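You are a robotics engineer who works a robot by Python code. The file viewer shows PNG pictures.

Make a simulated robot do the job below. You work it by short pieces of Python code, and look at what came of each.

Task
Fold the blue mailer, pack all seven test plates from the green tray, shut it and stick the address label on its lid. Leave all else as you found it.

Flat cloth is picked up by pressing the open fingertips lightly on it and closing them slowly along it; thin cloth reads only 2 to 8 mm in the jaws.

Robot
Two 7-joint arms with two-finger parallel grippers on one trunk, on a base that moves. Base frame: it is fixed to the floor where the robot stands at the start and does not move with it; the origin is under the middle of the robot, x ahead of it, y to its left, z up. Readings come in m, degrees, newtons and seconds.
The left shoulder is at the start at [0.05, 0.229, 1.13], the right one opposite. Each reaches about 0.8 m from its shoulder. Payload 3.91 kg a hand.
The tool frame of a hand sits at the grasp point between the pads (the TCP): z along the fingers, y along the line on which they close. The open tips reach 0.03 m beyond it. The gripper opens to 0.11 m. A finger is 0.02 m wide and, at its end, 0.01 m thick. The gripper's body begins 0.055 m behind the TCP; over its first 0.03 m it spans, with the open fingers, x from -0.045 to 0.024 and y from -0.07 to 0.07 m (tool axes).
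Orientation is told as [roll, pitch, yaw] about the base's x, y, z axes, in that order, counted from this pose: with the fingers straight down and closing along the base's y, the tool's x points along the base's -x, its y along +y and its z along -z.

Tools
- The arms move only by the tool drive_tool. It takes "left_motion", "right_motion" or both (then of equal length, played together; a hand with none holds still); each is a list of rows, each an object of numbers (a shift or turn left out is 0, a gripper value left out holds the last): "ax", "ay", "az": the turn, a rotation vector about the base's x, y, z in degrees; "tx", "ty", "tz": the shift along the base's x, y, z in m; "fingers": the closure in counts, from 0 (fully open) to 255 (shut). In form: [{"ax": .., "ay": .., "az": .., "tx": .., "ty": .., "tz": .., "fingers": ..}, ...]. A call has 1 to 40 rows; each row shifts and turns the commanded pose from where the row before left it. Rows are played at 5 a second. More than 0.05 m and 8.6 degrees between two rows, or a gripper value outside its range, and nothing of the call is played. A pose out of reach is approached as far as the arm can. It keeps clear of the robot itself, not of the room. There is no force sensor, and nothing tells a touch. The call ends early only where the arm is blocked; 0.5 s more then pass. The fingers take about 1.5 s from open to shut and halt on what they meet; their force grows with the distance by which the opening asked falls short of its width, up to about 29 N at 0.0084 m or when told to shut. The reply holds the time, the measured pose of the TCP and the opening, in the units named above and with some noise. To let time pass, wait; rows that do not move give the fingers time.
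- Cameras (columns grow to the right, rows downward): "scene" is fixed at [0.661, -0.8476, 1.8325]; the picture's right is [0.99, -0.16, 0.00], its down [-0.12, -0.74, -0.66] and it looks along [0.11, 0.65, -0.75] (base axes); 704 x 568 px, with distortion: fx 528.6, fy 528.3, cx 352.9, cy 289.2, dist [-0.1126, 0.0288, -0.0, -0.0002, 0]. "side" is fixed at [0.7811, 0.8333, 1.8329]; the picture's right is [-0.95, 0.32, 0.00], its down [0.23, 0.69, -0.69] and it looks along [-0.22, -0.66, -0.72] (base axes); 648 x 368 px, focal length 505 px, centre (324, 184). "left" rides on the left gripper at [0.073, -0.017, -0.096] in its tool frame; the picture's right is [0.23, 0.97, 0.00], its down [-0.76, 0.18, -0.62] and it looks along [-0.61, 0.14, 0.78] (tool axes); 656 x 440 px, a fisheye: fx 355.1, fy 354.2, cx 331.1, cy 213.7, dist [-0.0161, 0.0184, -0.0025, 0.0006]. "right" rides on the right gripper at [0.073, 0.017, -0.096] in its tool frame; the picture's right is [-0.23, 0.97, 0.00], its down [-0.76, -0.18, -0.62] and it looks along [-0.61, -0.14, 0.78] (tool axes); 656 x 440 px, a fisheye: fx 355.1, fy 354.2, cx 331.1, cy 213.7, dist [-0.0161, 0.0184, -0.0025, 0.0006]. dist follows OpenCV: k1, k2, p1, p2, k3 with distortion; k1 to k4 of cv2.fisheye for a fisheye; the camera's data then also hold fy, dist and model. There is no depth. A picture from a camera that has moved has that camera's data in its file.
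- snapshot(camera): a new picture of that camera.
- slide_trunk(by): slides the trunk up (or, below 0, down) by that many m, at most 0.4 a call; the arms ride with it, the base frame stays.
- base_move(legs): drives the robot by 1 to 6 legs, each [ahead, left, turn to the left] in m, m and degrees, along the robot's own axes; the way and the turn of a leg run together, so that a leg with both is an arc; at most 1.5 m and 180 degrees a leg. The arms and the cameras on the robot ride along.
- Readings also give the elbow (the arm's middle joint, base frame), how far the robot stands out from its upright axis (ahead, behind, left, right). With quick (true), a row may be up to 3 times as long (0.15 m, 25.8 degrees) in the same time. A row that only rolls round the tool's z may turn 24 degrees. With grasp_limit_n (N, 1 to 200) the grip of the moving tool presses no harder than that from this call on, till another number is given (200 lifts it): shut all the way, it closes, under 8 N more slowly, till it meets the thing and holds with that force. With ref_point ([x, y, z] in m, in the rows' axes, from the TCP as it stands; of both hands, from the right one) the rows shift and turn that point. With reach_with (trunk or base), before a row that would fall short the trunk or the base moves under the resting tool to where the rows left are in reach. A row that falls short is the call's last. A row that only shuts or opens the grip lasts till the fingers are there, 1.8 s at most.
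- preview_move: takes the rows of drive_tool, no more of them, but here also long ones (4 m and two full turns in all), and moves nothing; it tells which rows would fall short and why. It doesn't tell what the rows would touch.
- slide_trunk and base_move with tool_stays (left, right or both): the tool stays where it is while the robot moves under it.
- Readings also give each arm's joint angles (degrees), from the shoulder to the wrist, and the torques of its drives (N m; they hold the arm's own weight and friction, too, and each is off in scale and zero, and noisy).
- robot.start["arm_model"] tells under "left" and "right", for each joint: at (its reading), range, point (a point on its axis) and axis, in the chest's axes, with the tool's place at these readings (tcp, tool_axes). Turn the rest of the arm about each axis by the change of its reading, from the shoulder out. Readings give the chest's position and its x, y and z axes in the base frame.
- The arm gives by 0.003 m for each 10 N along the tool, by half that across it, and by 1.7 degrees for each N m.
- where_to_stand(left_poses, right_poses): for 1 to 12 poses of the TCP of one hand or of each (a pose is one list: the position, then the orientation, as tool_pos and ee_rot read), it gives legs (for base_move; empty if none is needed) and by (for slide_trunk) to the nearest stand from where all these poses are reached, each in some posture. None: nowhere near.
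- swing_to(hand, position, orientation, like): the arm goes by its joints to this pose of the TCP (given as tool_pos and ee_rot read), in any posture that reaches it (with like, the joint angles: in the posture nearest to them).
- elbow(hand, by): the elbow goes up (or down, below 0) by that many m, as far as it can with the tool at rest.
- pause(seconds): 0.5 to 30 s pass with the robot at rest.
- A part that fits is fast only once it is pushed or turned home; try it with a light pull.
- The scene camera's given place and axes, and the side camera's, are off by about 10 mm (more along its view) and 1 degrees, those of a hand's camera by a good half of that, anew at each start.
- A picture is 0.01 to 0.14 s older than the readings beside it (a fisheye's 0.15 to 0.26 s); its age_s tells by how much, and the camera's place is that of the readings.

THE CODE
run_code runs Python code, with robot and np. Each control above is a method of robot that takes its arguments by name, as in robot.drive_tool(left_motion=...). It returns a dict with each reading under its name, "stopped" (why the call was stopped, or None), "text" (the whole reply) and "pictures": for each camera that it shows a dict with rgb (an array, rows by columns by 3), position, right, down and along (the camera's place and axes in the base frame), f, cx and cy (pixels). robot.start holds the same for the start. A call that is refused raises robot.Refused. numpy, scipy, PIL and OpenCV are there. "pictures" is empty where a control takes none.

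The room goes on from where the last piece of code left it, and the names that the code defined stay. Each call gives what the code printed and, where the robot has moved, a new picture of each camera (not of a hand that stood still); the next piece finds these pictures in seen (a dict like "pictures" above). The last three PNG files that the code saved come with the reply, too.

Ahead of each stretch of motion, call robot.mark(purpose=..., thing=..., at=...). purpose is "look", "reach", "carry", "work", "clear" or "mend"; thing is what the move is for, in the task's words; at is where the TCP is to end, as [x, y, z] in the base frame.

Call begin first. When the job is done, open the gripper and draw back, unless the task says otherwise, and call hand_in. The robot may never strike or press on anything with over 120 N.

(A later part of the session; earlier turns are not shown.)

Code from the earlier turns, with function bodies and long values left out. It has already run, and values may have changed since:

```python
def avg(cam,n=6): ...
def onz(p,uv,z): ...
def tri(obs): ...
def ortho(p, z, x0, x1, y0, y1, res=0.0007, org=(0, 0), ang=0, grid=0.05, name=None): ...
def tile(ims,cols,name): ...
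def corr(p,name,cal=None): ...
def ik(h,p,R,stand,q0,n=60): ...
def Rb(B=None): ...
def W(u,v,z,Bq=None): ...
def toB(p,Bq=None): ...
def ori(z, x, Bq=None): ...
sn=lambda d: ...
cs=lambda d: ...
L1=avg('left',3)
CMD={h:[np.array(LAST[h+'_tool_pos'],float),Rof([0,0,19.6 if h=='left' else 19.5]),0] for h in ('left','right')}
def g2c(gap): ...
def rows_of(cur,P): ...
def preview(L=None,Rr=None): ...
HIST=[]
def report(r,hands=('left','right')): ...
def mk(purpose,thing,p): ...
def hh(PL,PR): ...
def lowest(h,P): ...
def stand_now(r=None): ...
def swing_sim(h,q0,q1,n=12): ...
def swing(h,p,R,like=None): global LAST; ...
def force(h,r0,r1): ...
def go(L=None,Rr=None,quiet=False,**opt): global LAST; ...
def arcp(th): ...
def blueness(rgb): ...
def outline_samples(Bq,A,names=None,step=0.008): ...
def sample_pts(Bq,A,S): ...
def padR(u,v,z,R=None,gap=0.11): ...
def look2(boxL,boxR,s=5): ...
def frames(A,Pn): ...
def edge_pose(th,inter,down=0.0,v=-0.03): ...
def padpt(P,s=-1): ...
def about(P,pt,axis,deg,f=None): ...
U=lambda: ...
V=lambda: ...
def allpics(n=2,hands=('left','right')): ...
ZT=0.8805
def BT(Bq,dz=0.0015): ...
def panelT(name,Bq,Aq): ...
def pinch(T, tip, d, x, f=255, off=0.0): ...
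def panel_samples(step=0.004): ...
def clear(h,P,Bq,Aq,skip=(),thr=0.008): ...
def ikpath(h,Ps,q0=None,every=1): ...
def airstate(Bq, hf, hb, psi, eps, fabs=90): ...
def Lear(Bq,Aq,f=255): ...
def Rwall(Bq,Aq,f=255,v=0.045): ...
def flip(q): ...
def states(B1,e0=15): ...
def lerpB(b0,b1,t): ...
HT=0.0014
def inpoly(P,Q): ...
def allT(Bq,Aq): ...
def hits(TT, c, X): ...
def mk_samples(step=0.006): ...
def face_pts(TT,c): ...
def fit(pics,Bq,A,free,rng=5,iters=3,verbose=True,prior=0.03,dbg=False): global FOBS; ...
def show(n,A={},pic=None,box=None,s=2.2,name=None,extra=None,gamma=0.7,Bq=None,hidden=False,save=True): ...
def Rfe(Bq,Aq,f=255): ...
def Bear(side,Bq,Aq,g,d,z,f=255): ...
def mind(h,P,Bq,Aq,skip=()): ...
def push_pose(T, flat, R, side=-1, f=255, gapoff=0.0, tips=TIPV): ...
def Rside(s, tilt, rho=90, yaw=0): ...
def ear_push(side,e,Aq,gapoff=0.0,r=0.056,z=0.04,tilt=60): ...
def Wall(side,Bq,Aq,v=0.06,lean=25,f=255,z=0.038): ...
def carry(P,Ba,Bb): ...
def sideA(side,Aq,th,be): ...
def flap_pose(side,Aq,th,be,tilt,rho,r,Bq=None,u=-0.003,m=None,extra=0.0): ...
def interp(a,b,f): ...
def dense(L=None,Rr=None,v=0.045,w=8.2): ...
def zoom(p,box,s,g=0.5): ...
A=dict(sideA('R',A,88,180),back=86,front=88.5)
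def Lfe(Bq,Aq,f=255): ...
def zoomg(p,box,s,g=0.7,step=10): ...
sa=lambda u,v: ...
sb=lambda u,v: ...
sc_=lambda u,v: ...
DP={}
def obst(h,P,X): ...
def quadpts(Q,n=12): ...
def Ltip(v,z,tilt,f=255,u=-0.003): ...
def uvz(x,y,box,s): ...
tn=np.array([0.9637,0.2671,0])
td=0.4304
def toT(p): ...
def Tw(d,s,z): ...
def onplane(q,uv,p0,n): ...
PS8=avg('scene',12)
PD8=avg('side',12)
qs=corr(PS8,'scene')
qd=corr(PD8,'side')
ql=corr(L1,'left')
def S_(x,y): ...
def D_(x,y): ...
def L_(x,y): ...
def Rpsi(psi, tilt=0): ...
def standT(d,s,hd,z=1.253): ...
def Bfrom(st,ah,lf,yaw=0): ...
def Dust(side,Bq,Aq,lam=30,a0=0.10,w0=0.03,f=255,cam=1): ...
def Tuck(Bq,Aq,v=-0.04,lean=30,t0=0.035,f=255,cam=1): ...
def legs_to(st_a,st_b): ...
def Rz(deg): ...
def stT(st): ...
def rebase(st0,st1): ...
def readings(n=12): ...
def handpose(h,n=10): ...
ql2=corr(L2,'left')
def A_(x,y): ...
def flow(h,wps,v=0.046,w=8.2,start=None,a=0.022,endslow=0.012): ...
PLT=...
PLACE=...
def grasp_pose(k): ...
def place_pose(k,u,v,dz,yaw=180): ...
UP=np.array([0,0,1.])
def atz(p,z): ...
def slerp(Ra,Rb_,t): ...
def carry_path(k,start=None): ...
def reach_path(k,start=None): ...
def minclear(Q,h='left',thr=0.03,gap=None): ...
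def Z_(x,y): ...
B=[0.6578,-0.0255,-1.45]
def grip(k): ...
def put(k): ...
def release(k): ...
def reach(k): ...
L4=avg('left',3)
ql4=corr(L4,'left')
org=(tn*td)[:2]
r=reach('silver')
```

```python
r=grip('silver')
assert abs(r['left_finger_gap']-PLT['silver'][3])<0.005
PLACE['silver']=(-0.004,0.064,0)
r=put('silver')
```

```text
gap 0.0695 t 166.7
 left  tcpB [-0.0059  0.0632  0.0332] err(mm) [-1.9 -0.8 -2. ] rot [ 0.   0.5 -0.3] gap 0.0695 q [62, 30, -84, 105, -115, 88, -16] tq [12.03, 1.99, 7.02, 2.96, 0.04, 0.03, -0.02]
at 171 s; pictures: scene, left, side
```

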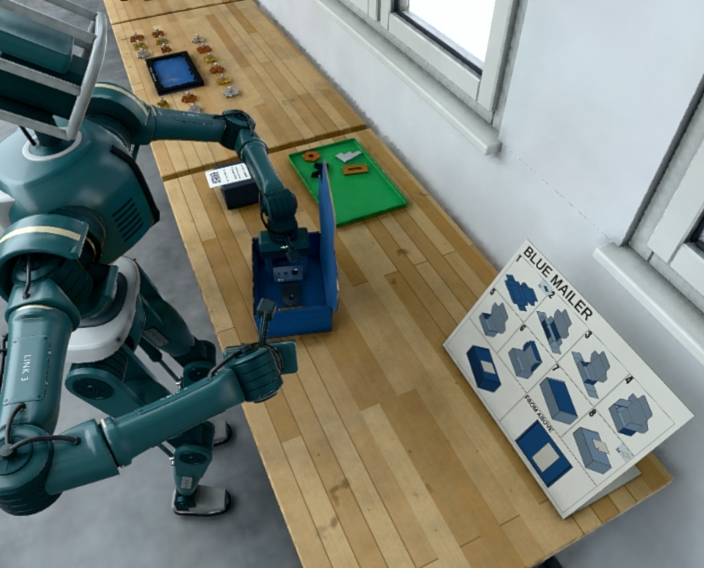

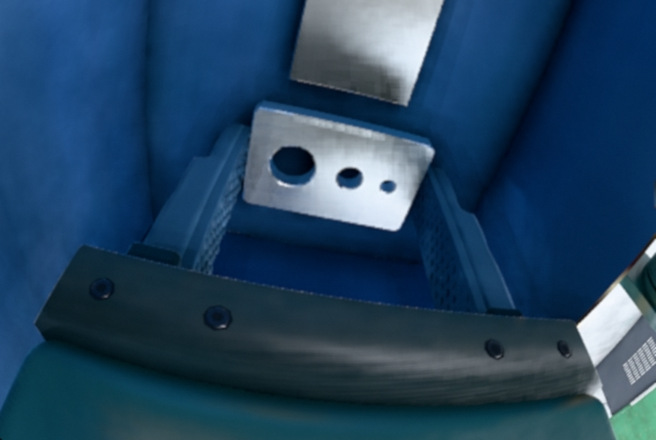

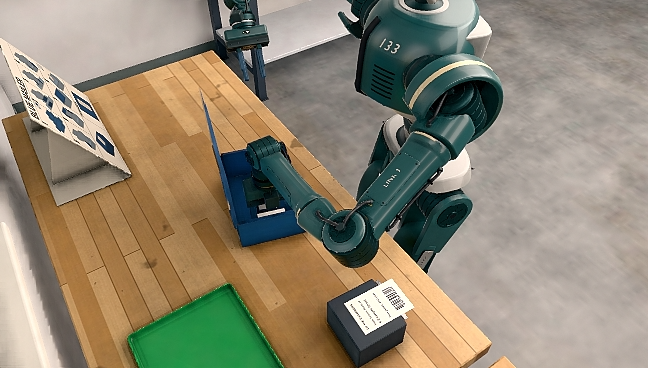

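```python
release('silver'); r=reach('orange')
```

```text
open 0.0796 t 171.1
 left  tcpB [0.2138 0.459  0.0359] err(mm) [ 2.6 -2.  -0.4] rot [-0.3  0.1  0.1] gap 0.0551 q [69, 37, -68, 27, -104, 69, -7] tq [15.55, 4.06, 3.85, 1.88, 0.04, -0.06, 0.05]
at 176 s; pictures: scene, left, side
```

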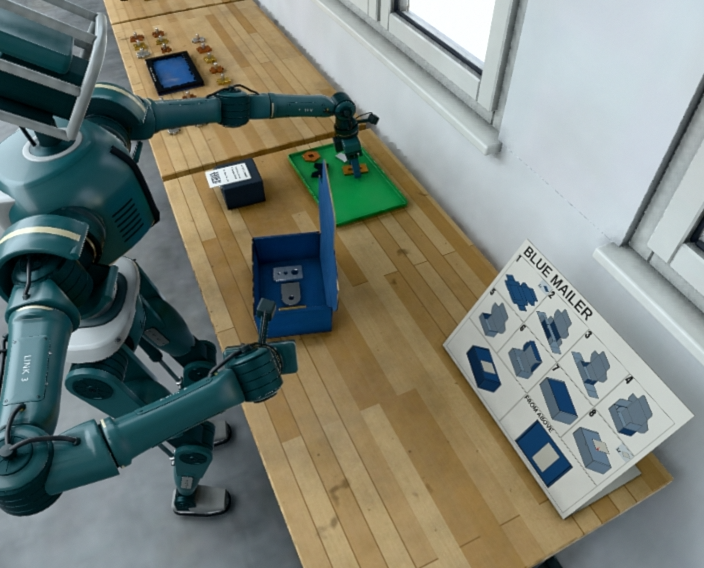

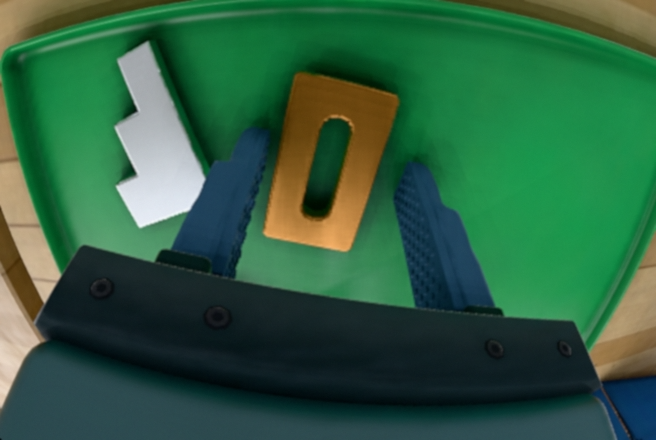

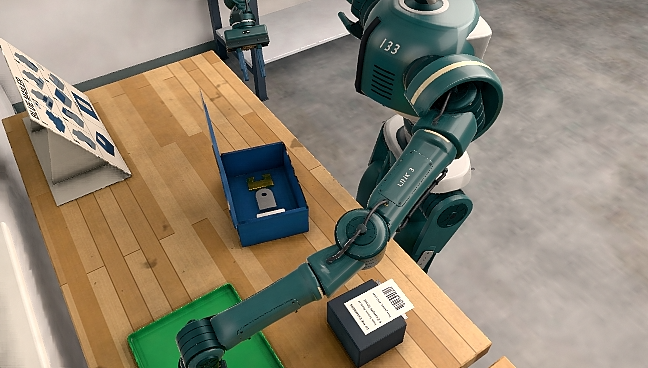

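```python
L5=avg('left',3); ql5=corr(L5,'left')
ortho(ql5,ZT+0.0095,0.48,0.62,0.12,0.32,res=0.00025,org=org,ang=15.49,grid=0.02,name='a.png')
r=grip('orange')
assert abs(r['left_finger_gap']-PLT['orange'][3])<0.005
PLACE['orange']=(-0.004,-0.001,0.0066)
r=put('orange')
```

```text
gap 0.0396 t 176.6
 left  tcpB [-0.0037  0.0015  0.0435] err(mm) [ 0.3 -2.7  0.6] rot [0.2 0.1 0.1] gap 0.0392 q [62, 25, -83, 103, -113, 81, -13] tq [12.11, 1.27, 7.1, 3.12, 0.05, -0.18, -0.03]
at 181 s; pictures: scene, left, side, a.png
```

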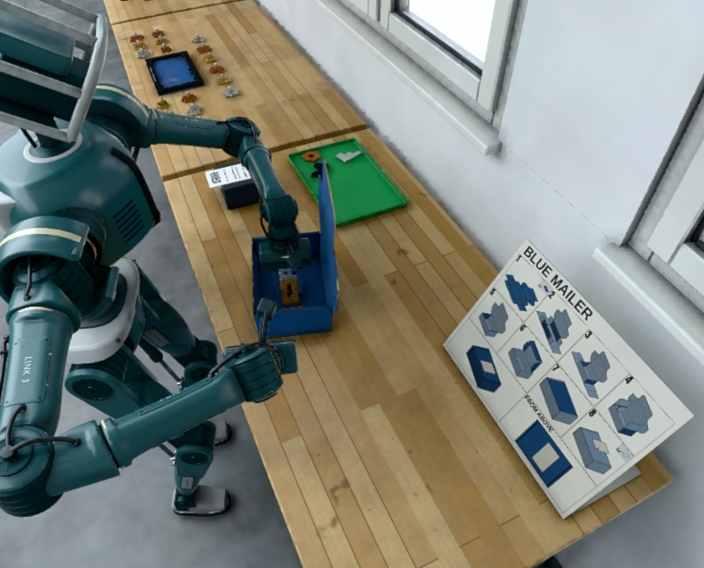

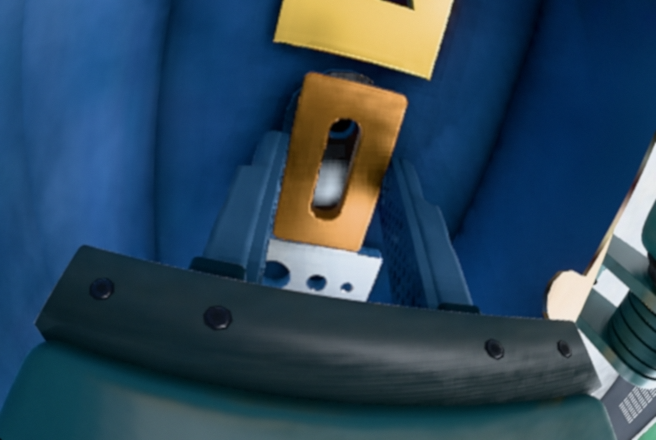

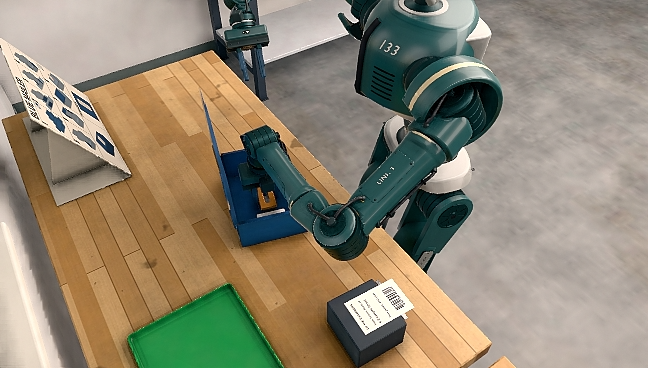

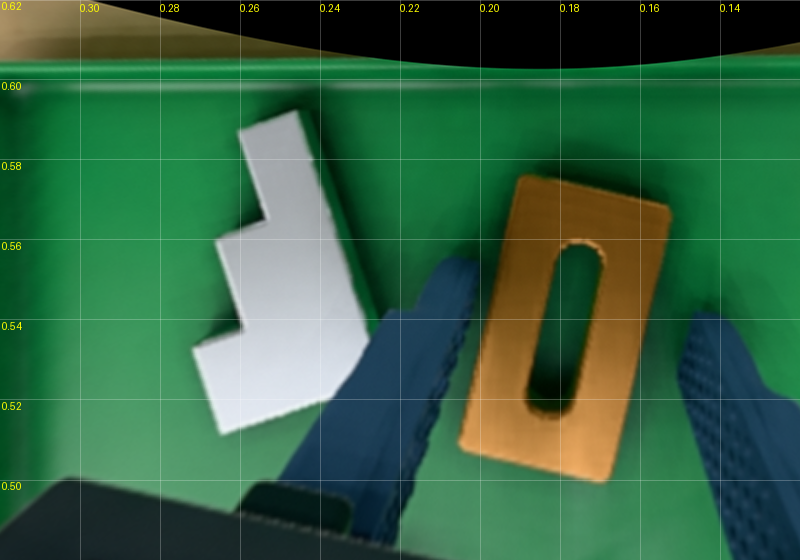

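```python
PLT['hex']=(0.4435,0.295,180,0.047,0)
release('orange'); r=reach('hex')
```

```text
open 0.0503 t 182.0
 left  tcpB [0.0932 0.548  0.0351] err(mm) [ 1.4  2.3 -0.1] rot [-0.2  0.4  0.1] gap 0.0626 q [62, 59, -70, 48, -98, 78, -85] tq [11.98, 7.17, 5.39, 1.54, -0.01, 0.2, 0.05]
at 186 s; pictures: scene, left, side
```

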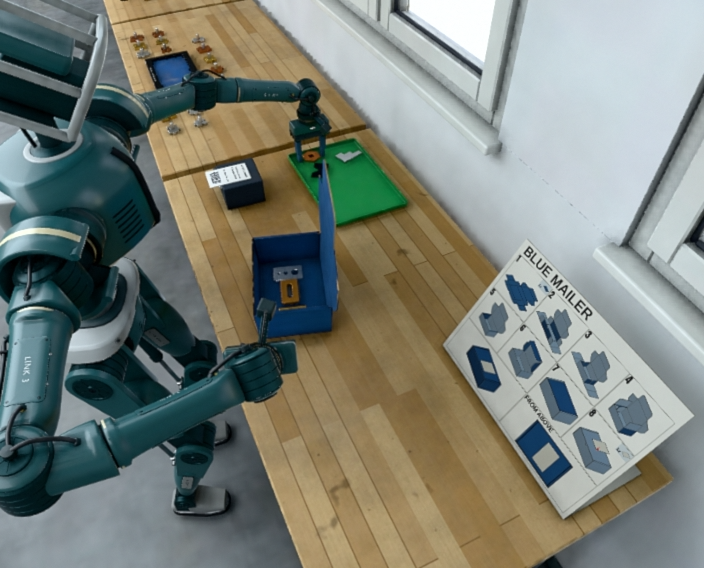

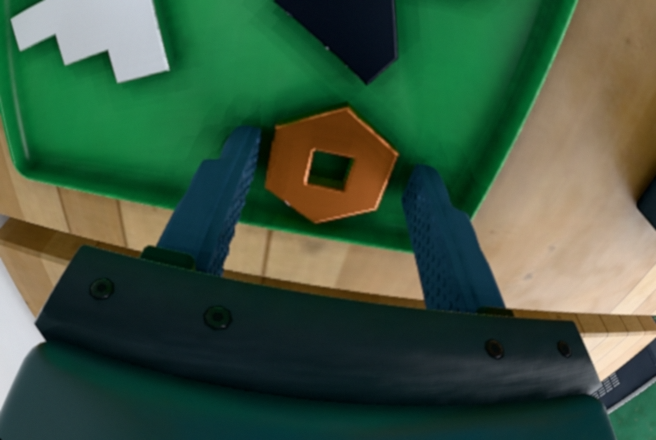

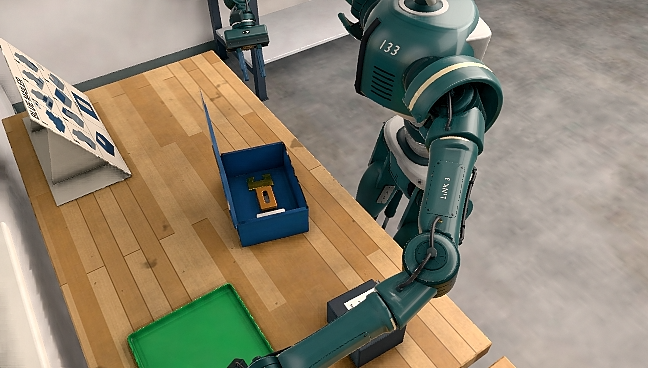

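```python
L6=avg('left',3); ql6=corr(L6,'left')
for uv in [(367,84),(398,57),(276,0)]: print(toT(onz(ql6,np.array(uv,float),ZT+0.0098)).round(4))
r=grip('hex')
assert abs(r['left_finger_gap']-PLT['hex'][3])<0.005
PLACE['hex']=(-0.004,0.065,0.0066)
r=put('hex')
```

```text
[0.4412 0.2582 0.8903]
[0.4339 0.2461 0.8903]
[0.4767 0.2367 0.8903]
gap 0.0479 t 186.8
 left  tcpB [-0.0044  0.0654  0.0425] err(mm) [-0.4  0.4  0.7] rot [-0.2  0.4  0.1] gap 0.0479 q [63, 30, -83, 106, -114, 89, -15] tq [9.92, 1.0, 5.3, 2.1, -0.13, -0.16, 0.02]
at 191 s; pictures: scene, left, side
```

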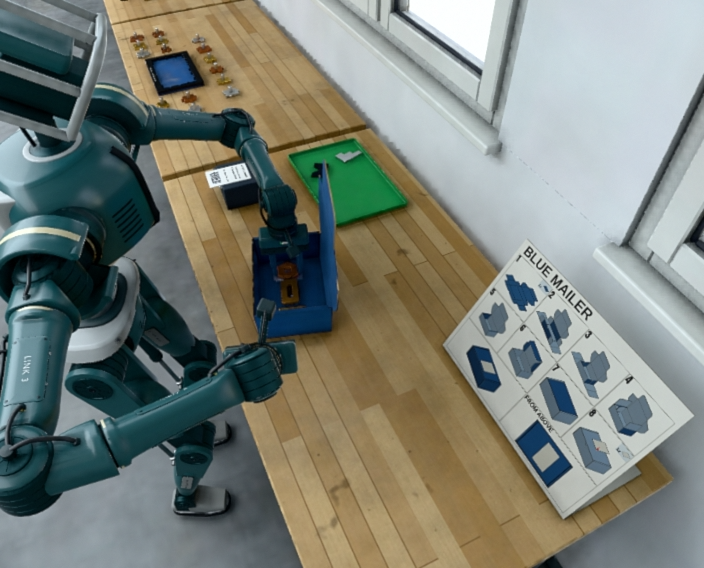

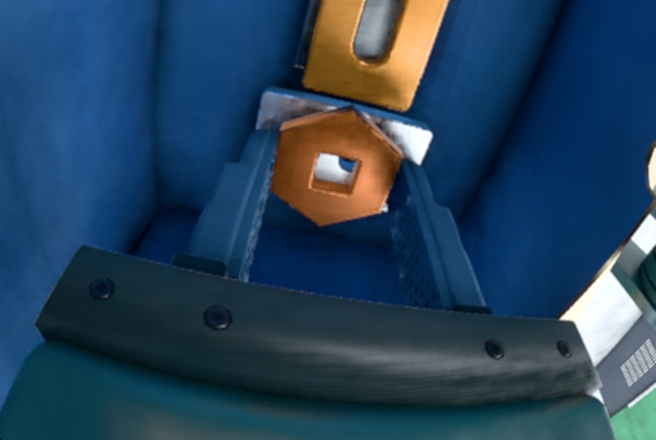

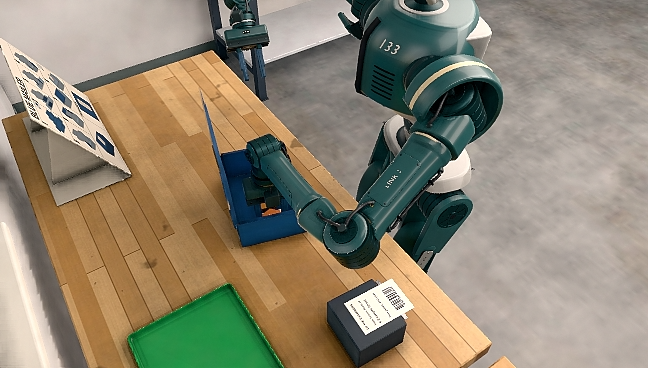

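```python
PLT['black']=(0.4405,0.2172,239,0.068,0)
release('hex'); r=reach('black')
```

```text
open 0.0577 t 191.2
 left  tcpB [0.1108 0.4684 0.0345] err(mm) [-0.8 -2.1 -0.7] rot [-0.2  0.   0. ] gap 0.0844 q [60, 57, -68, 60, -102, 79, -12] tq [11.73, 6.66, 6.27, 1.92, 0.03, 0.16, 0.02]
at 196 s; pictures: scene, left, side
```

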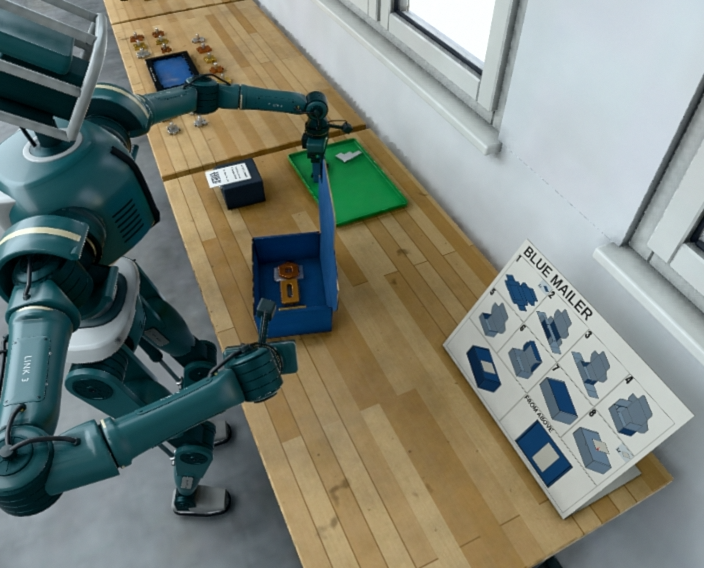

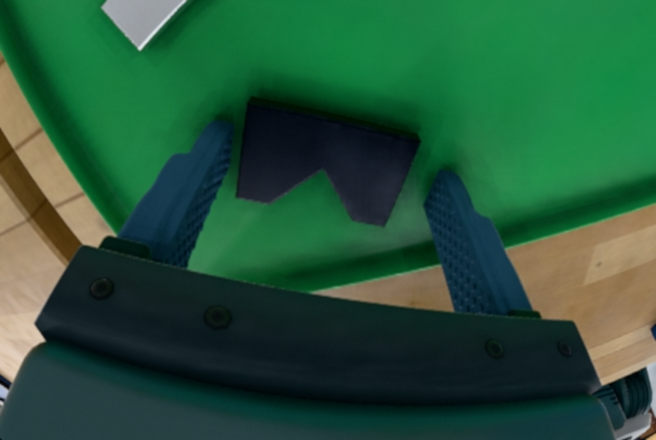

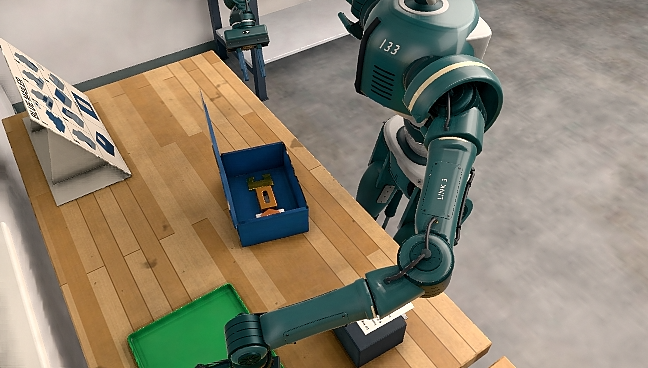

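```python
r=grip('black')
assert abs(r['left_finger_gap']-PLT['black'][3])<0.005
PLACE['black']=(-0.003,-0.066,0.007)
r=put('black')
```

```text
gap 0.0657 t 196.9
 left  tcpB [-0.0028 -0.0659  0.041 ] err(mm) [ 0.2  0.1 -1.2] rot [-0.1  0.1 -0.3] gap 0.0657 q [66, 7, -87, 88, -114, 89, -9] tq [13.31, -0.14, 7.16, 3.27, -0.01, 0.07, 0.05]
at 202 s; pictures: scene, left, side
```

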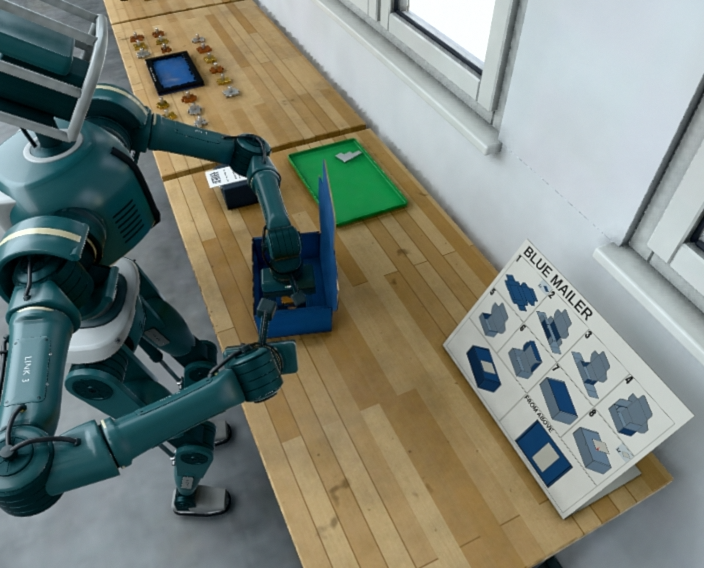

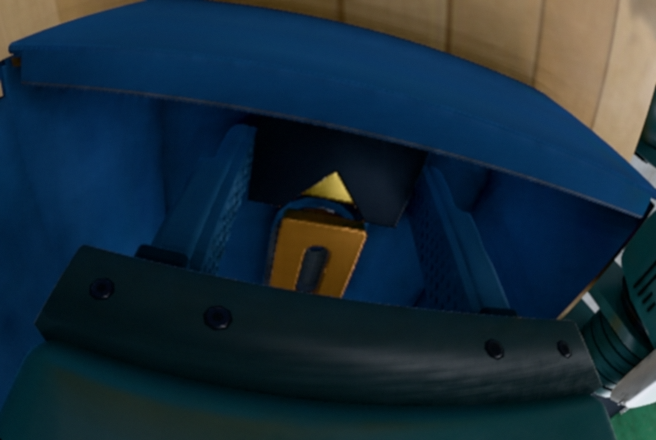

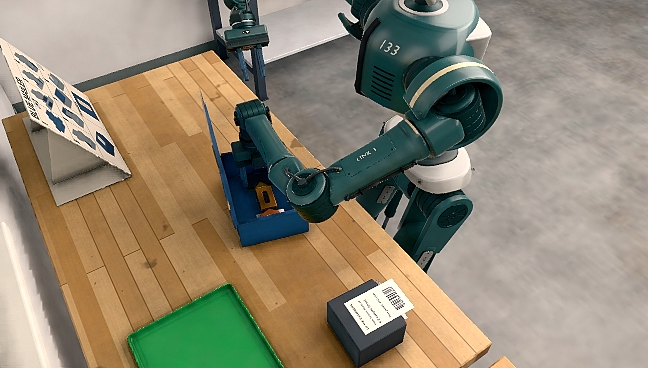

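```python
release('black')
Q=reach_path('stepped'); print(ikpath('left',Q,every=1)[-4:])
pv=preview(dense(Q,None)[0],None)
```

```text
open 0.0795 t 202.3
[([79, 53, -88, 49, -95, 72, -146], np.float64(0.0)), ([76, 48, -87, 36, -93, 69, -156], np.float64(0.0)), ([74, 46, -87, 32, -93, 67, -158], np.float64(0.0)), ([73, 44, -86, 30, -93, 66, -159], np.float64(0.0))]
preview 20 rows: every row is in reach
at 202 s; pictures: scene, left, side
```

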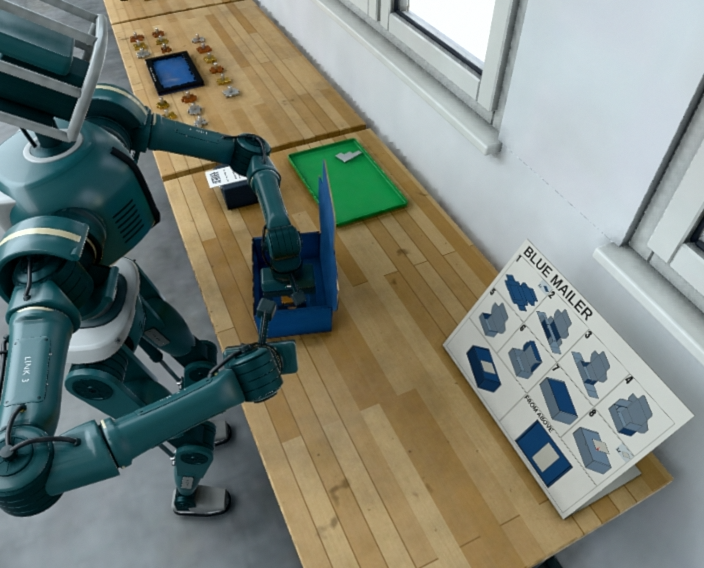

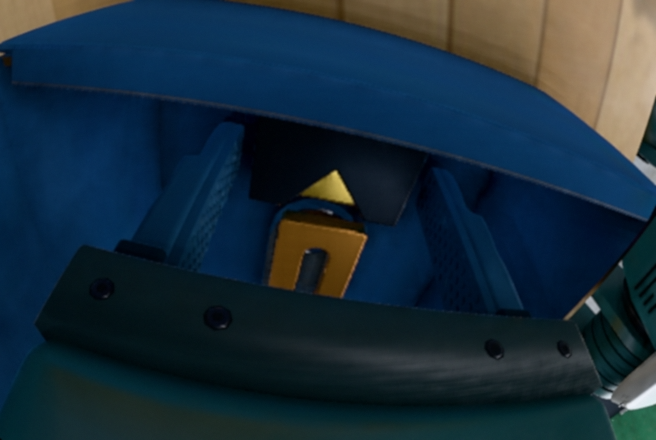

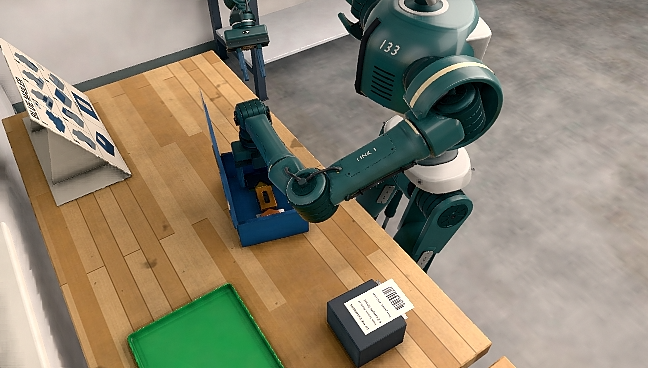

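```python
r=reach('stepped')
```

```text
left  tcpB [0.182  0.5231 0.0364] err(mm) [-0.6  0.9  0.1] rot [0.1 0.1 0. ] gap 0.0614 q [69, 44, -72, 30, -104, 69, -160] tq [13.78, 5.39, 3.82, 1.76, -0.08, -0.08, 0.07]
at 207 s; pictures: scene, left, side
```

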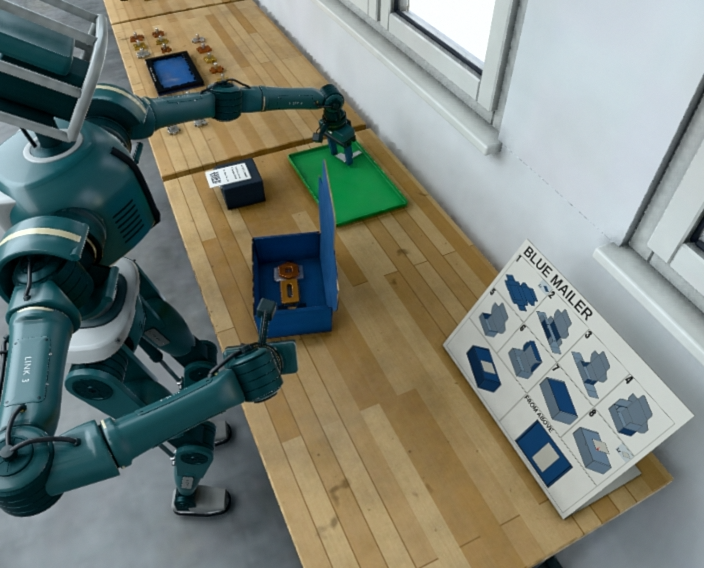

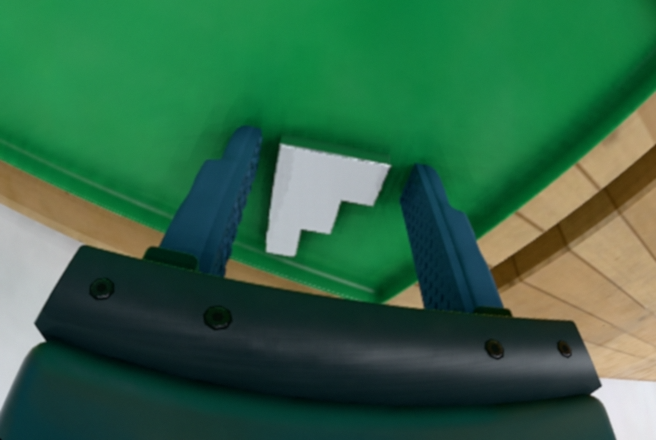

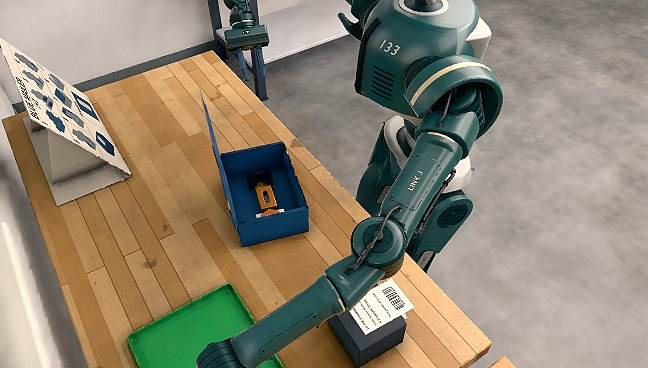

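```python
r=grip('stepped')
assert abs(r['left_finger_gap']-PLT['stepped'][3])<0.005
PLACE['stepped']=(-0.006,-0.026,0.0138)
print(minclear(carry_path('stepped',CMD['left']),gap=0.045))
r=put('stepped')
```

```text
gap 0.0432 t 208.1
{'table': (19, 'f+'), 'duL': (27, 'body'), 'lid': (20, 'body'), 'tuck': (28, 'body'), 'base': (16, 'f+'), 'front': (18, 'body'), 'back': (25, 'body')}
 left  tcpB [-0.0048 -0.0311  0.0503] err(mm) [1.2 0.1 0.2] rot [-0.1 -0.   0. ] gap 0.0432 q [76, 7, -97, 90, -105, 91, -5] tq [10.13, -0.6, 5.36, 1.7, 0.1, -0.33, 0.09]
at 212 s; pictures: scene, left, side
```

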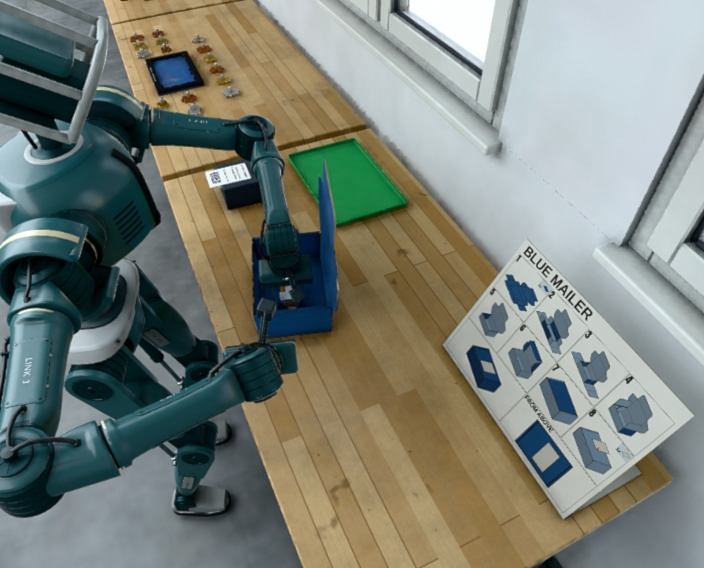

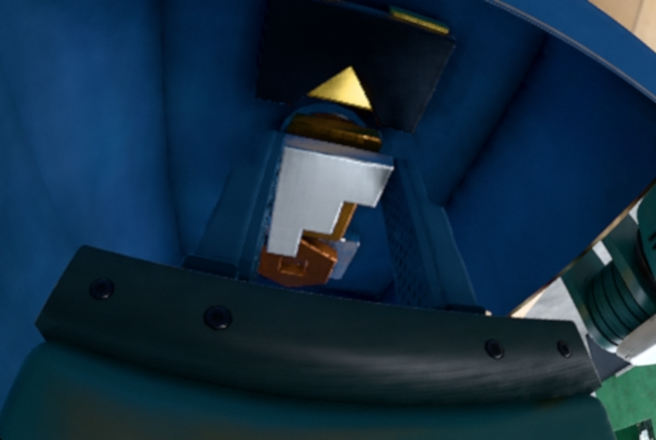

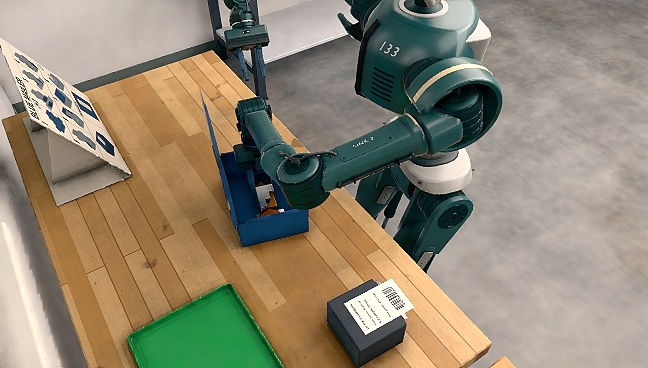

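```python
for i in range(len(HIST)-30,len(HIST)-1):
    (ra,ca),(rb,cb)=HIST[i],HIST[i+1]
    if np.linalg.norm(ca['left'][0]-cb['left'][0])<1e-6 and cb['left'][2]<ca['left'][2] and ra['time_s']>145: print(ra['time_s'],'force on hand before release',force('left',rb,ra))
PD9=avg('side',10); PS9=avg('scene',10); qd9=corr(PD9,'side'); qs9=corr(PS9,'scene')
tile([zoomg(PD8,(315,270,425,368),8,0.7),zoomg(PS8,(195,150,275,220),10,0.7)],2,'a.png')
zoomg(L1,(270,110,380,230),8,0.7).save('b.png')
print(DP)
```

```text
149.9 force on hand before release [-0.4  0.3 -0.3]
160.7 force on hand before release [-0.1  0.4 -0.3]
170.5 force on hand before release [-0.5  0.3 -0.4]
181.5 force on hand before release [-0.5  0.5 -0.2]
190.6 force on hand before release [-1.2  1.2  4.5]
201.7 force on hand before release [-0.2  0.1 -1.1]
{'lab_nearR': array([0.4709, 0.3231, 0.9544]), 'lab_nearL': array([0.4557, 0.399 , 0.9562]), 'lab_farR': array([0.5845, 0.3464, 0.955 ]), 'lab_farL': array([0.5681, 0.4239, 0.9557]), 'top_nearR': array([0.509 , 0.3097, 0.952 ]), 'top_farR': array([0.6128, 0.3328, 0.9531]), 'top_farL': array([0.5888, 0.4475, 0.9535]), 'top_nearL': array([0.4842, 0.4255, 0.9522])}
at 212 s; pictures: a.png, b.png
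```

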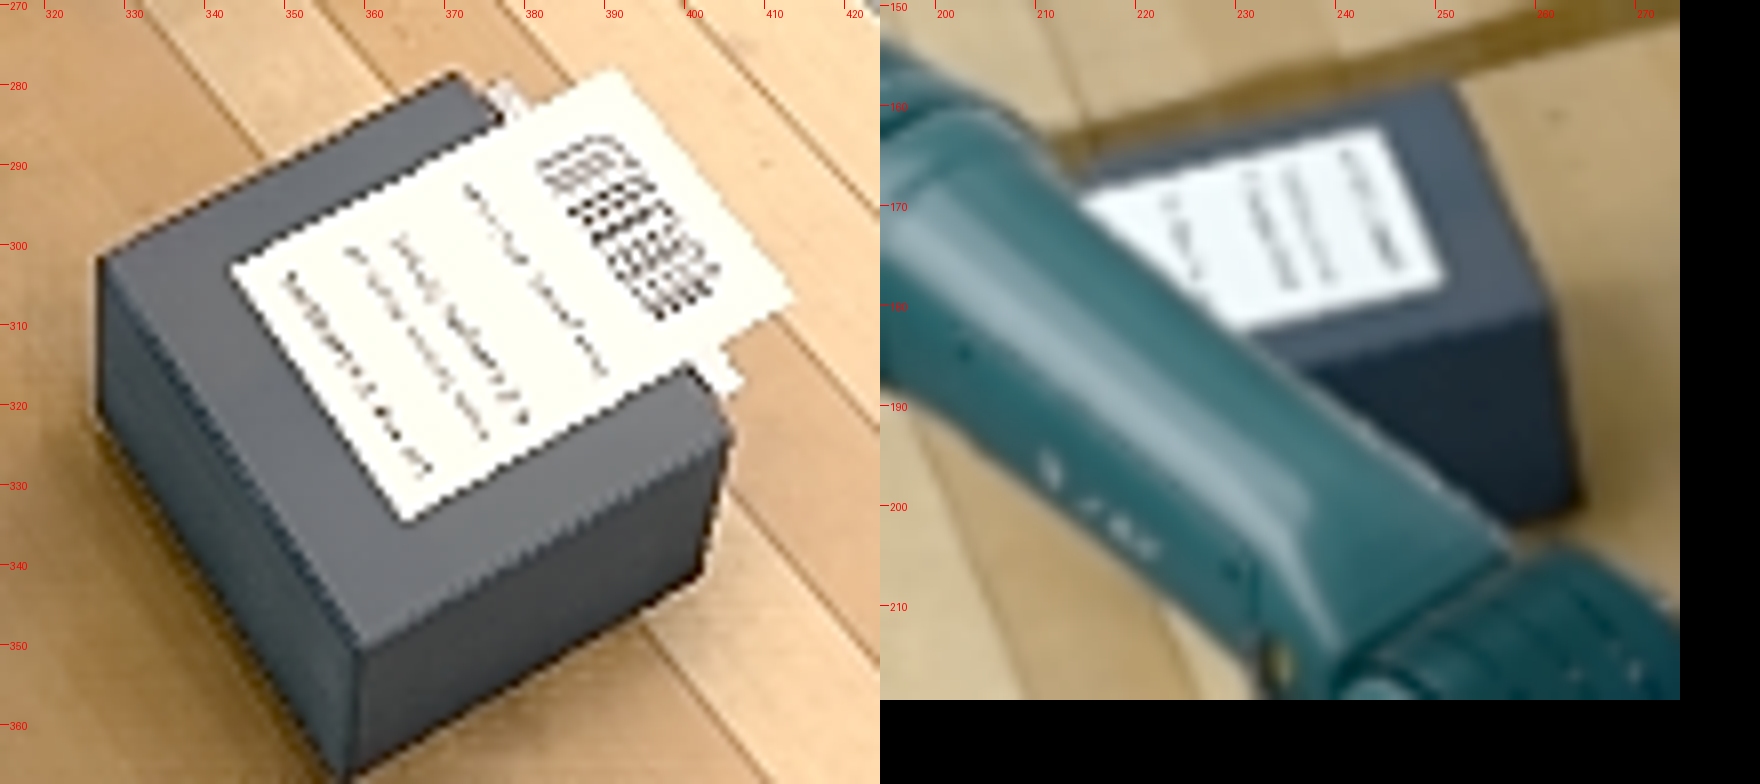

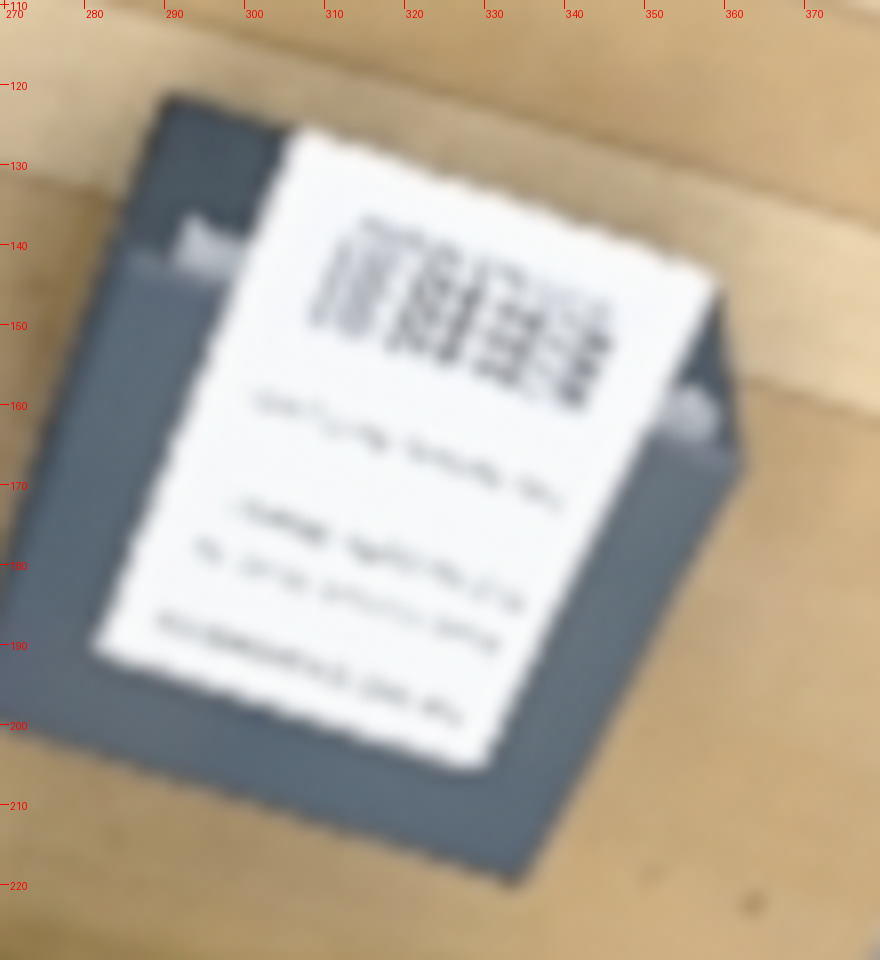

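```python
def E_(x,y): return np.array([315+x/8-0.5,270+y/8-0.5])
def F_(x,y): return np.array([270+x/8-0.5,110+y/8-0.5])
def G_(x,y): return np.array([380+x/4.5-0.5,70+y/4.5-0.5])
def H_(x,y): return np.array([195+(x-880)/10-0.5,150+y/10-0.5])
ob={'nearR':[(qd,E_(614,70)),(ql,F_(300,122)),(ql2,G_(973,267))],
'nearL':[(qd,E_(797,297)),(ql,F_(724,280)),(ql2,G_(959,623))],
'farR':[(qd,E_(226,265)),(ql,F_(88,651)),(ql2,G_(328,498)),(qs,H_(1449,286))],
'farL':[(qd,E_(404,526)),(ql,F_(484,774)),(qs,H_(1380,124))],
'barR':[(qd,E_(508,78)),(ql2,G_(843,244))],
'barL':[(qd,E_(745,385)),(ql2,G_(851,708))],
'topR':[(qd,E_(455,70)),(ql2,G_(787,212))],
'topL':[(qd,E_(735,432)),(ql2,G_(803,748))]}
LB={}
for k,o in ob.items():
    X,e=tri(o); LB[k]=X; print(k,X.round(4),toT(X).round(4),round(X[2]-ZT,4),np.round(e,1))
e1=(LB['farR']-LB['nearR']+LB['farL']-LB['nearL'])/2; e2=(LB['nearL']-LB['nearR']+LB['farL']-LB['farR'])/2
print(np.linalg.norm(e1),np.degrees(np.arctan2(e1[1],e1[0])),np.linalg.norm(e2),np.degrees(np.arctan2(e2[1],e2[0])))
n0=(LB['nearR']+LB['nearL'])/2
for k in LB: print(k,round((LB[k]-n0)@e1/np.linalg.norm(e1),4),round((LB[k]-n0)@e2/np.linalg.norm(e2),4))
print(toB(n0))
```

```text
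nearR [0.4719 0.3247 0.954 ] [0.1111 0.1869 0.954 ] 0.0735 [0.5 1.3 2.6]
nearL [0.4567 0.3996 0.9551] [0.1165 0.2631 0.9551] 0.0746 [0.7 0.3 1.7]
farR [0.5848 0.3465 0.9556] [0.2257 0.1778 0.9556] 0.0751 [0.5 0.9 2.7 0.4]
farL [0.5681 0.424  0.9557] [0.2304 0.2569 0.9557] 0.0752 [0.4 0.6 0.2]
barR [0.4989 0.3193 0.9545] [0.1356 0.1745 0.9545] 0.074 [0.6 1.8]
barL [0.478  0.4166 0.9543] [0.1415 0.2738 0.9543] 0.0738 [0.5 1.1]
topR [0.5105 0.3128 0.9548] [0.1451 0.1651 0.9548] 0.0743 [0.5 1.4]
topL [0.4853 0.4265 0.9526] [0.1512 0.2814 0.9526] 0.0721 [0.7 1.6]
0.1145111538842717 11.655486008056393 0.07784243913850247 101.83140188204112
nearR -0.0001 -0.0382
nearL 0.0001 0.0382
farR 0.1149 -0.04
farL 0.1142 0.0393
barR 0.0252 -0.049
barL 0.0244 0.0505
topR 0.0352 -0.0578
topL 0.0335 0.0586
[-0.2032  0.3826  0.074 ]
at 212 s; pictures: none, as the robot has not moved
```

```python
def Back(Bq,v=0.06,tilt=20,yaw=6,z=0.035,gapoff=0.0,Aq=None):
    Aq=Aq or A
    zt=np.array([-sn(yaw)*cs(tilt),-cs(yaw)*cs(tilt),-sn(tilt)]); R=ori(zt,(0,0,1),Bq)
    return push_pose(panelT('back',Bq,Aq),(0.0795+z,v),R,gapoff=gapoff)
def Straddle(Bq,Aq,v=0.045,s1=0.035,s2=0.052,beta=None,gap=None):
    """rear fingertip on the lid's outer face, front fingertip on the tuck's outer face (or at a given pitch and gap)"""
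    Tl=panelT('lid',Bq,Aq); Tt=panelT('tuck',Bq,Aq)
    p1=(Tl@np.array([0.313-s1,v,-HT,1]))[:3]; p2=(Tt@np.array([0.313+s2,v,-HT,1]))[:3]
    d=(p2-p1)@Rb(Bq); b0=np.degrees(np.arctan2(-d[2],-d[0])); g0=np.linalg.norm(d)
    beta=b0 if beta is None else beta; gap=g0 if gap is None else gap
    R=ori((sn(beta),0,-cs(beta)),(0,1,0),Bq); c=p1+Rb(Bq)@np.array([-cs(beta),0,-sn(beta)])*gap/2
    return [c-R[:,2]*0.03,R,g2c(gap)],beta,gap
LE=e1/np.linalg.norm(e1); LE[2]=0; LE/=np.linalg.norm(LE); LN=n0.copy(); LN[2]=ZT+0.0745
def LabelGrip(depth=0.018,pitch=8,yaw=0,cam=-1,f=255,off=0.0):
    d=Rz(yaw)@LE; z=d*cs(pitch)-UP*sn(pitch); x=np.cross(UP,d)*cam; R=np.stack([x,np.cross(z,x),z],1)
    return [LN+LE*depth+np.cross(UP,LE)*off-z*0.03,R,f]
def LabelPut(Bq,G,v=-0.01,u0=-0.054,z=0.0975):
    M=Rz(Bq[2]-np.degrees(np.arctan2(LE[1],LE[0]))); return [W(u0,v,z,Bq)+M@(G[0]-LN),M@G[1],G[2]]
def standB(ah,lf=0,yaw=0,z=1.2523): p=W(-ah,-lf,0); return [p[0],p[1],B[2]+yaw,z]
A2=dict(A,lid=0,tuck=0,duL=0,duR=0)
def tr(h,Ps,st,q,lab):
    out=[]
    for P in Ps:
        q,e,pts=ik(h,P[0],P[1],st,q,n=60); out.append((q.round(0).astype(int).tolist(),round(float(e),3)))
    print(' ',lab,*[f'{o[0]}{"" if o[1]<0.002 else " ERR%.3f"%o[1]}' for o in out],sep='\n      '); return q,pts
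for ah in (0.48,):
    st=standB(ah); print('ahead',ah)
    q,_=tr('left',[Dust('L',B,dict(A2,duL=p),35) for p in (0,30,60,90,110,131)],st,[70,50,-70,80,-50,60,-60],'dustL')
    q,pts=tr('left',[Back(B)],st,[70,50,-70,80,-50,60,-60],'back'); print(np.linalg.norm(pts[1]-pts[5]),clear('left',Back(B),B,dict(A2,duL=86),thr=0.02))
    A3=dict(A2,duL=86,duR=86)
    q,_=tr('right',[Tuck(B,dict(A3,tuck=t),v=-0.03,lean=30) for t in (0,25,50,75,100)],st,[90,30,-85,76,-64,79,-42],'tuck')
    S=[Straddle(B,dict(A3,back=90,lid=90-al,tuck=th),beta=b,gap=g)[0] for al,th,b,g in [(93,65,0,0.105),(70,65,0,0.105),(50,65,15,0.105),(42,85,None,None),(30,103,None,None),(10,92,10,0.07),(0,88,0,0.07)]]
    q,_=tr('right',S,st,[90,30,-85,76,-64,79,-42],'straddle')
    for yaw in (0,-25):
      for cam in (-1,1):
        G=LabelGrip(yaw=yaw,cam=cam)
        q,pts=tr('left',[G,LabelPut(B,G)],st,[20,30,-20,120,-100,30,-100 if cam<0 else 80],f'label yaw {yaw} cam {cam}'); print('      elbow',toB(pts[3]).round(2))
```

```text
ahead 0.48
 
      dustL
      [74, 40, -73, 64, -51, 75, -74]
      [72, 55, -76, 98, -74, 42, -29]
      [69, 54, -75, 117, -133, 50, 43]
      [90, 37, -100, 119, -147, 79, 92]
      [103, 19, -114, 109, -133, 89, 116]
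      [106, 4, -118, 91, -116, 96, 128]
 
      back
      [60, 13, -66, 21, -44, 82, -110]
0.607107763331105 ['back/f+:0', 'back/f-:10', 'back/w+:2', 'back/w-:11', 'back/c+:3', 'back/c-:15', 'back/body:15', 'lid/w+:15', 'lid/c+:15', 'lid/c-:20', 'beL/f+:5', 'beL/f-:15', 'beL/w+:4', 'beL/w-:14', 'beL/c+:3', 'beL/c-:15', 'beL/body:15', 'duL/w+:17', 'duL/c+:16', 'outL/f+:10', 'outL/f-:20', 'outL/w+:10', 'outL/w-:20', 'outL/c+:5', 'outL/c-:20', 'outL/body:11', 'ridL/w+:17', 'ridL/c+:11', 'ridL/body:11', 'inL/f+:13', 'inL/w+:13', 'inL/c+:10', 'inL/body:17', 'table/motor:19']
 
      tuck
      [98, 19, -86, 58, -62, 82, -49]
      [96, 33, -85, 91, -85, 62, -37]
      [88, 41, -85, 113, -124, 51, -20]
      [42, 33, -49, 122, -163, 55, -40] ERR0.010
      [5, -3, -15, 117, -150, 31, -121]
 
      straddle
      [101, 0, -99, 63, -76, 87, -28]
      [103, 4, -100, 77, -75, 84, -19]
      [102, 7, -103, 99, -95, 78, 3]
      [101, 7, -101, 94, -91, 79, -3]
      [101, 3, -111, 110, -121, 79, 24]
      [93, 7, -104, 99, -99, 77, 4]
      [89, 7, -102, 91, -91, 78, -5]
 
      label yaw 0 cam -1
      [-58, 9, 20, 131, -123, -7, -124]
      [-37, -22, -20, 112, -161, 1, -156] ERR0.192
      elbow [-0.59  0.11  0.13]
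 
      label yaw 0 cam 1
      [-60, 13, 18, 131, -110, -11, 45]
      [-37, -22, -20, 112, -135, 2, -2] ERR0.200
      elbow [-0.59  0.11  0.13]
 
      label yaw -25 cam -1
      [-65, 38, 25, 121, -159, -25, -71] ERR0.066
      [-23, -17, -19, 119, -160, 25, -133]
      elbow [-0.53  0.13  0.09]
 
      label yaw -25 cam 1
      [-65, 39, 25, 121, -158, -25, 109] ERR0.068
      [-25, -21, -17, 119, -153, 27, 37]
      elbow [-0.53  0.11  0.1 ]
at 212 s; pictures: none, as the robot has not moved
```

```python
def pv(h,Ps,lab=''):
    rows=rows_of(CMD[h],Ps)
    for r_ in rows: r_.pop('fingers',None)
    try: t=robot.preview_move(**{h+'_motion':rows})['text']
    except Exception as e: t='REFUSED '+str(e)
    print(lab,len(rows),t[:420].replace('\n',' | ')); return t
def back_off(P,d,f=None): return [P[0]-P[1][:,2]*d,P[1],P[2] if f is None else f]
def Bv(ah): st=stand_now(); return Bfrom(st,ah,0.0,B[2]-st[2])
print(toB([stand_now()[0],stand_now()[1],0]))
for ah in (0.402,0.46):
    Bq=Bv(ah)
    for lam in (35,45):
        D=[Dust('R',Bq,dict(A2,duR=p),lam) for p in (0,0,20,40,60,80,100,115,131,108,86)]; D[0]=back_off(D[0],0.07)
        pv('right',D,f'ah {ah} dust lam {lam}')
    for lean,t0,v in ((45,0.05,-0.04),(55,0.053,-0.06),(62,0.055,-0.065)):
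        T=[Tuck(Bq,dict(A3,tuck=t),v=v,lean=lean,t0=t0) for t in (0,0,20,40,55,70,85,100,82,65)]; T[0]=back_off(T[0],0.05)
        pv('right',T,f'ah {ah} tuck lean {lean}'); print('    ',[clear('right',T[7],Bq,dict(A3,tuck=100),skip=('tuck',),thr=0.015)])
```

```text
[-0.402  -0.0145 -0.8805]
ah 0.402 dust lam 35 11 right hand would fall short: row 6, 7, 8, 9, 10, 11 (row 6: the arm would meet the other arm; short by 0.007 m and 7.0 degrees; the last pose is in reach with the trunk moved by -0.05 m; with reach_with the robot looks for a place from which the rows are in reach)
ah 0.402 dust lam 45 11 right hand would fall short: row 6, 7, 8, 9, 10, 11 (row 6: the arm would meet the other arm; short by 0.007 m and 7.0 degrees; the last pose is in reach with the trunk moved by -0.05 m; with reach_with the robot looks for a place from which the rows are in reach)
ah 0.402 tuck lean 45 10 right hand would fall short: row 5, 6, 7, 8, 9, 10 (row 5: the arm would meet the other arm; short by 0.008 m and 6.0 degrees; the last pose is in reach with the trunk moved by -0.05 m; with reach_with the robot looks for a place from which the rows are in reach)
     [['duR/body:5', 'duR/motor:12']]
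ah 0.402 tuck lean 55 10 right hand would fall short: row 6, 7, 8, 9, 10 (row 6: the arm would meet the other arm; short by 0.018 m and 15.0 degrees; the last pose is in reach with the trunk moved by -0.05 m; with reach_with the robot looks for a place from which the rows are in reach)
     [['duR/f+:15', 'duR/f-:5', 'duR/c-:11']]
ah 0.402 tuck lean 62 10 right hand would fall short: row 6, 7, 8, 9, 10 (row 6: the arm would meet the other arm; short by 0.017 m and 15.0 degrees; the last pose is in reach with the trunk moved by -0.05 m; with reach_with the robot looks for a place from which the rows are in reach)
     [['duR/f+:14', 'duR/f-:4', 'duR/w-:13']]
ah 0.46 dust lam 35 11 right hand would fall short: row 7, 8, 9, 10, 11 (row 7: the arm would meet the other arm; short by 0.022 m and 22.0 degrees; the last pose is in reach with the trunk moved by -0.05 m; with reach_with the robot looks for a place from which the rows are in reach)
ah 0.46 dust lam 45 11 right hand would fall short: row 7, 8, 9, 10, 11 (row 7: the arm would meet the other arm; short by 0.015 m and 17.0 degrees; the last pose is in reach with the trunk moved by -0.05 m; with reach_with the robot looks for a place from which the rows are in reach)
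ah 0.46 tuck lean 45 10 every row is in reach
     [['duR/body:5', 'duR/motor:12']]
ah 0.46 tuck lean 55 10 every row is in reach
     [['duR/f+:15', 'duR/f-:5', 'duR/c-:11']]
ah 0.46 tuck lean 62 10 every row is in reach
     [['duR/f+:14', 'duR/f-:4', 'duR/w-:13']]
at 212 s; pictures: scene, side
```

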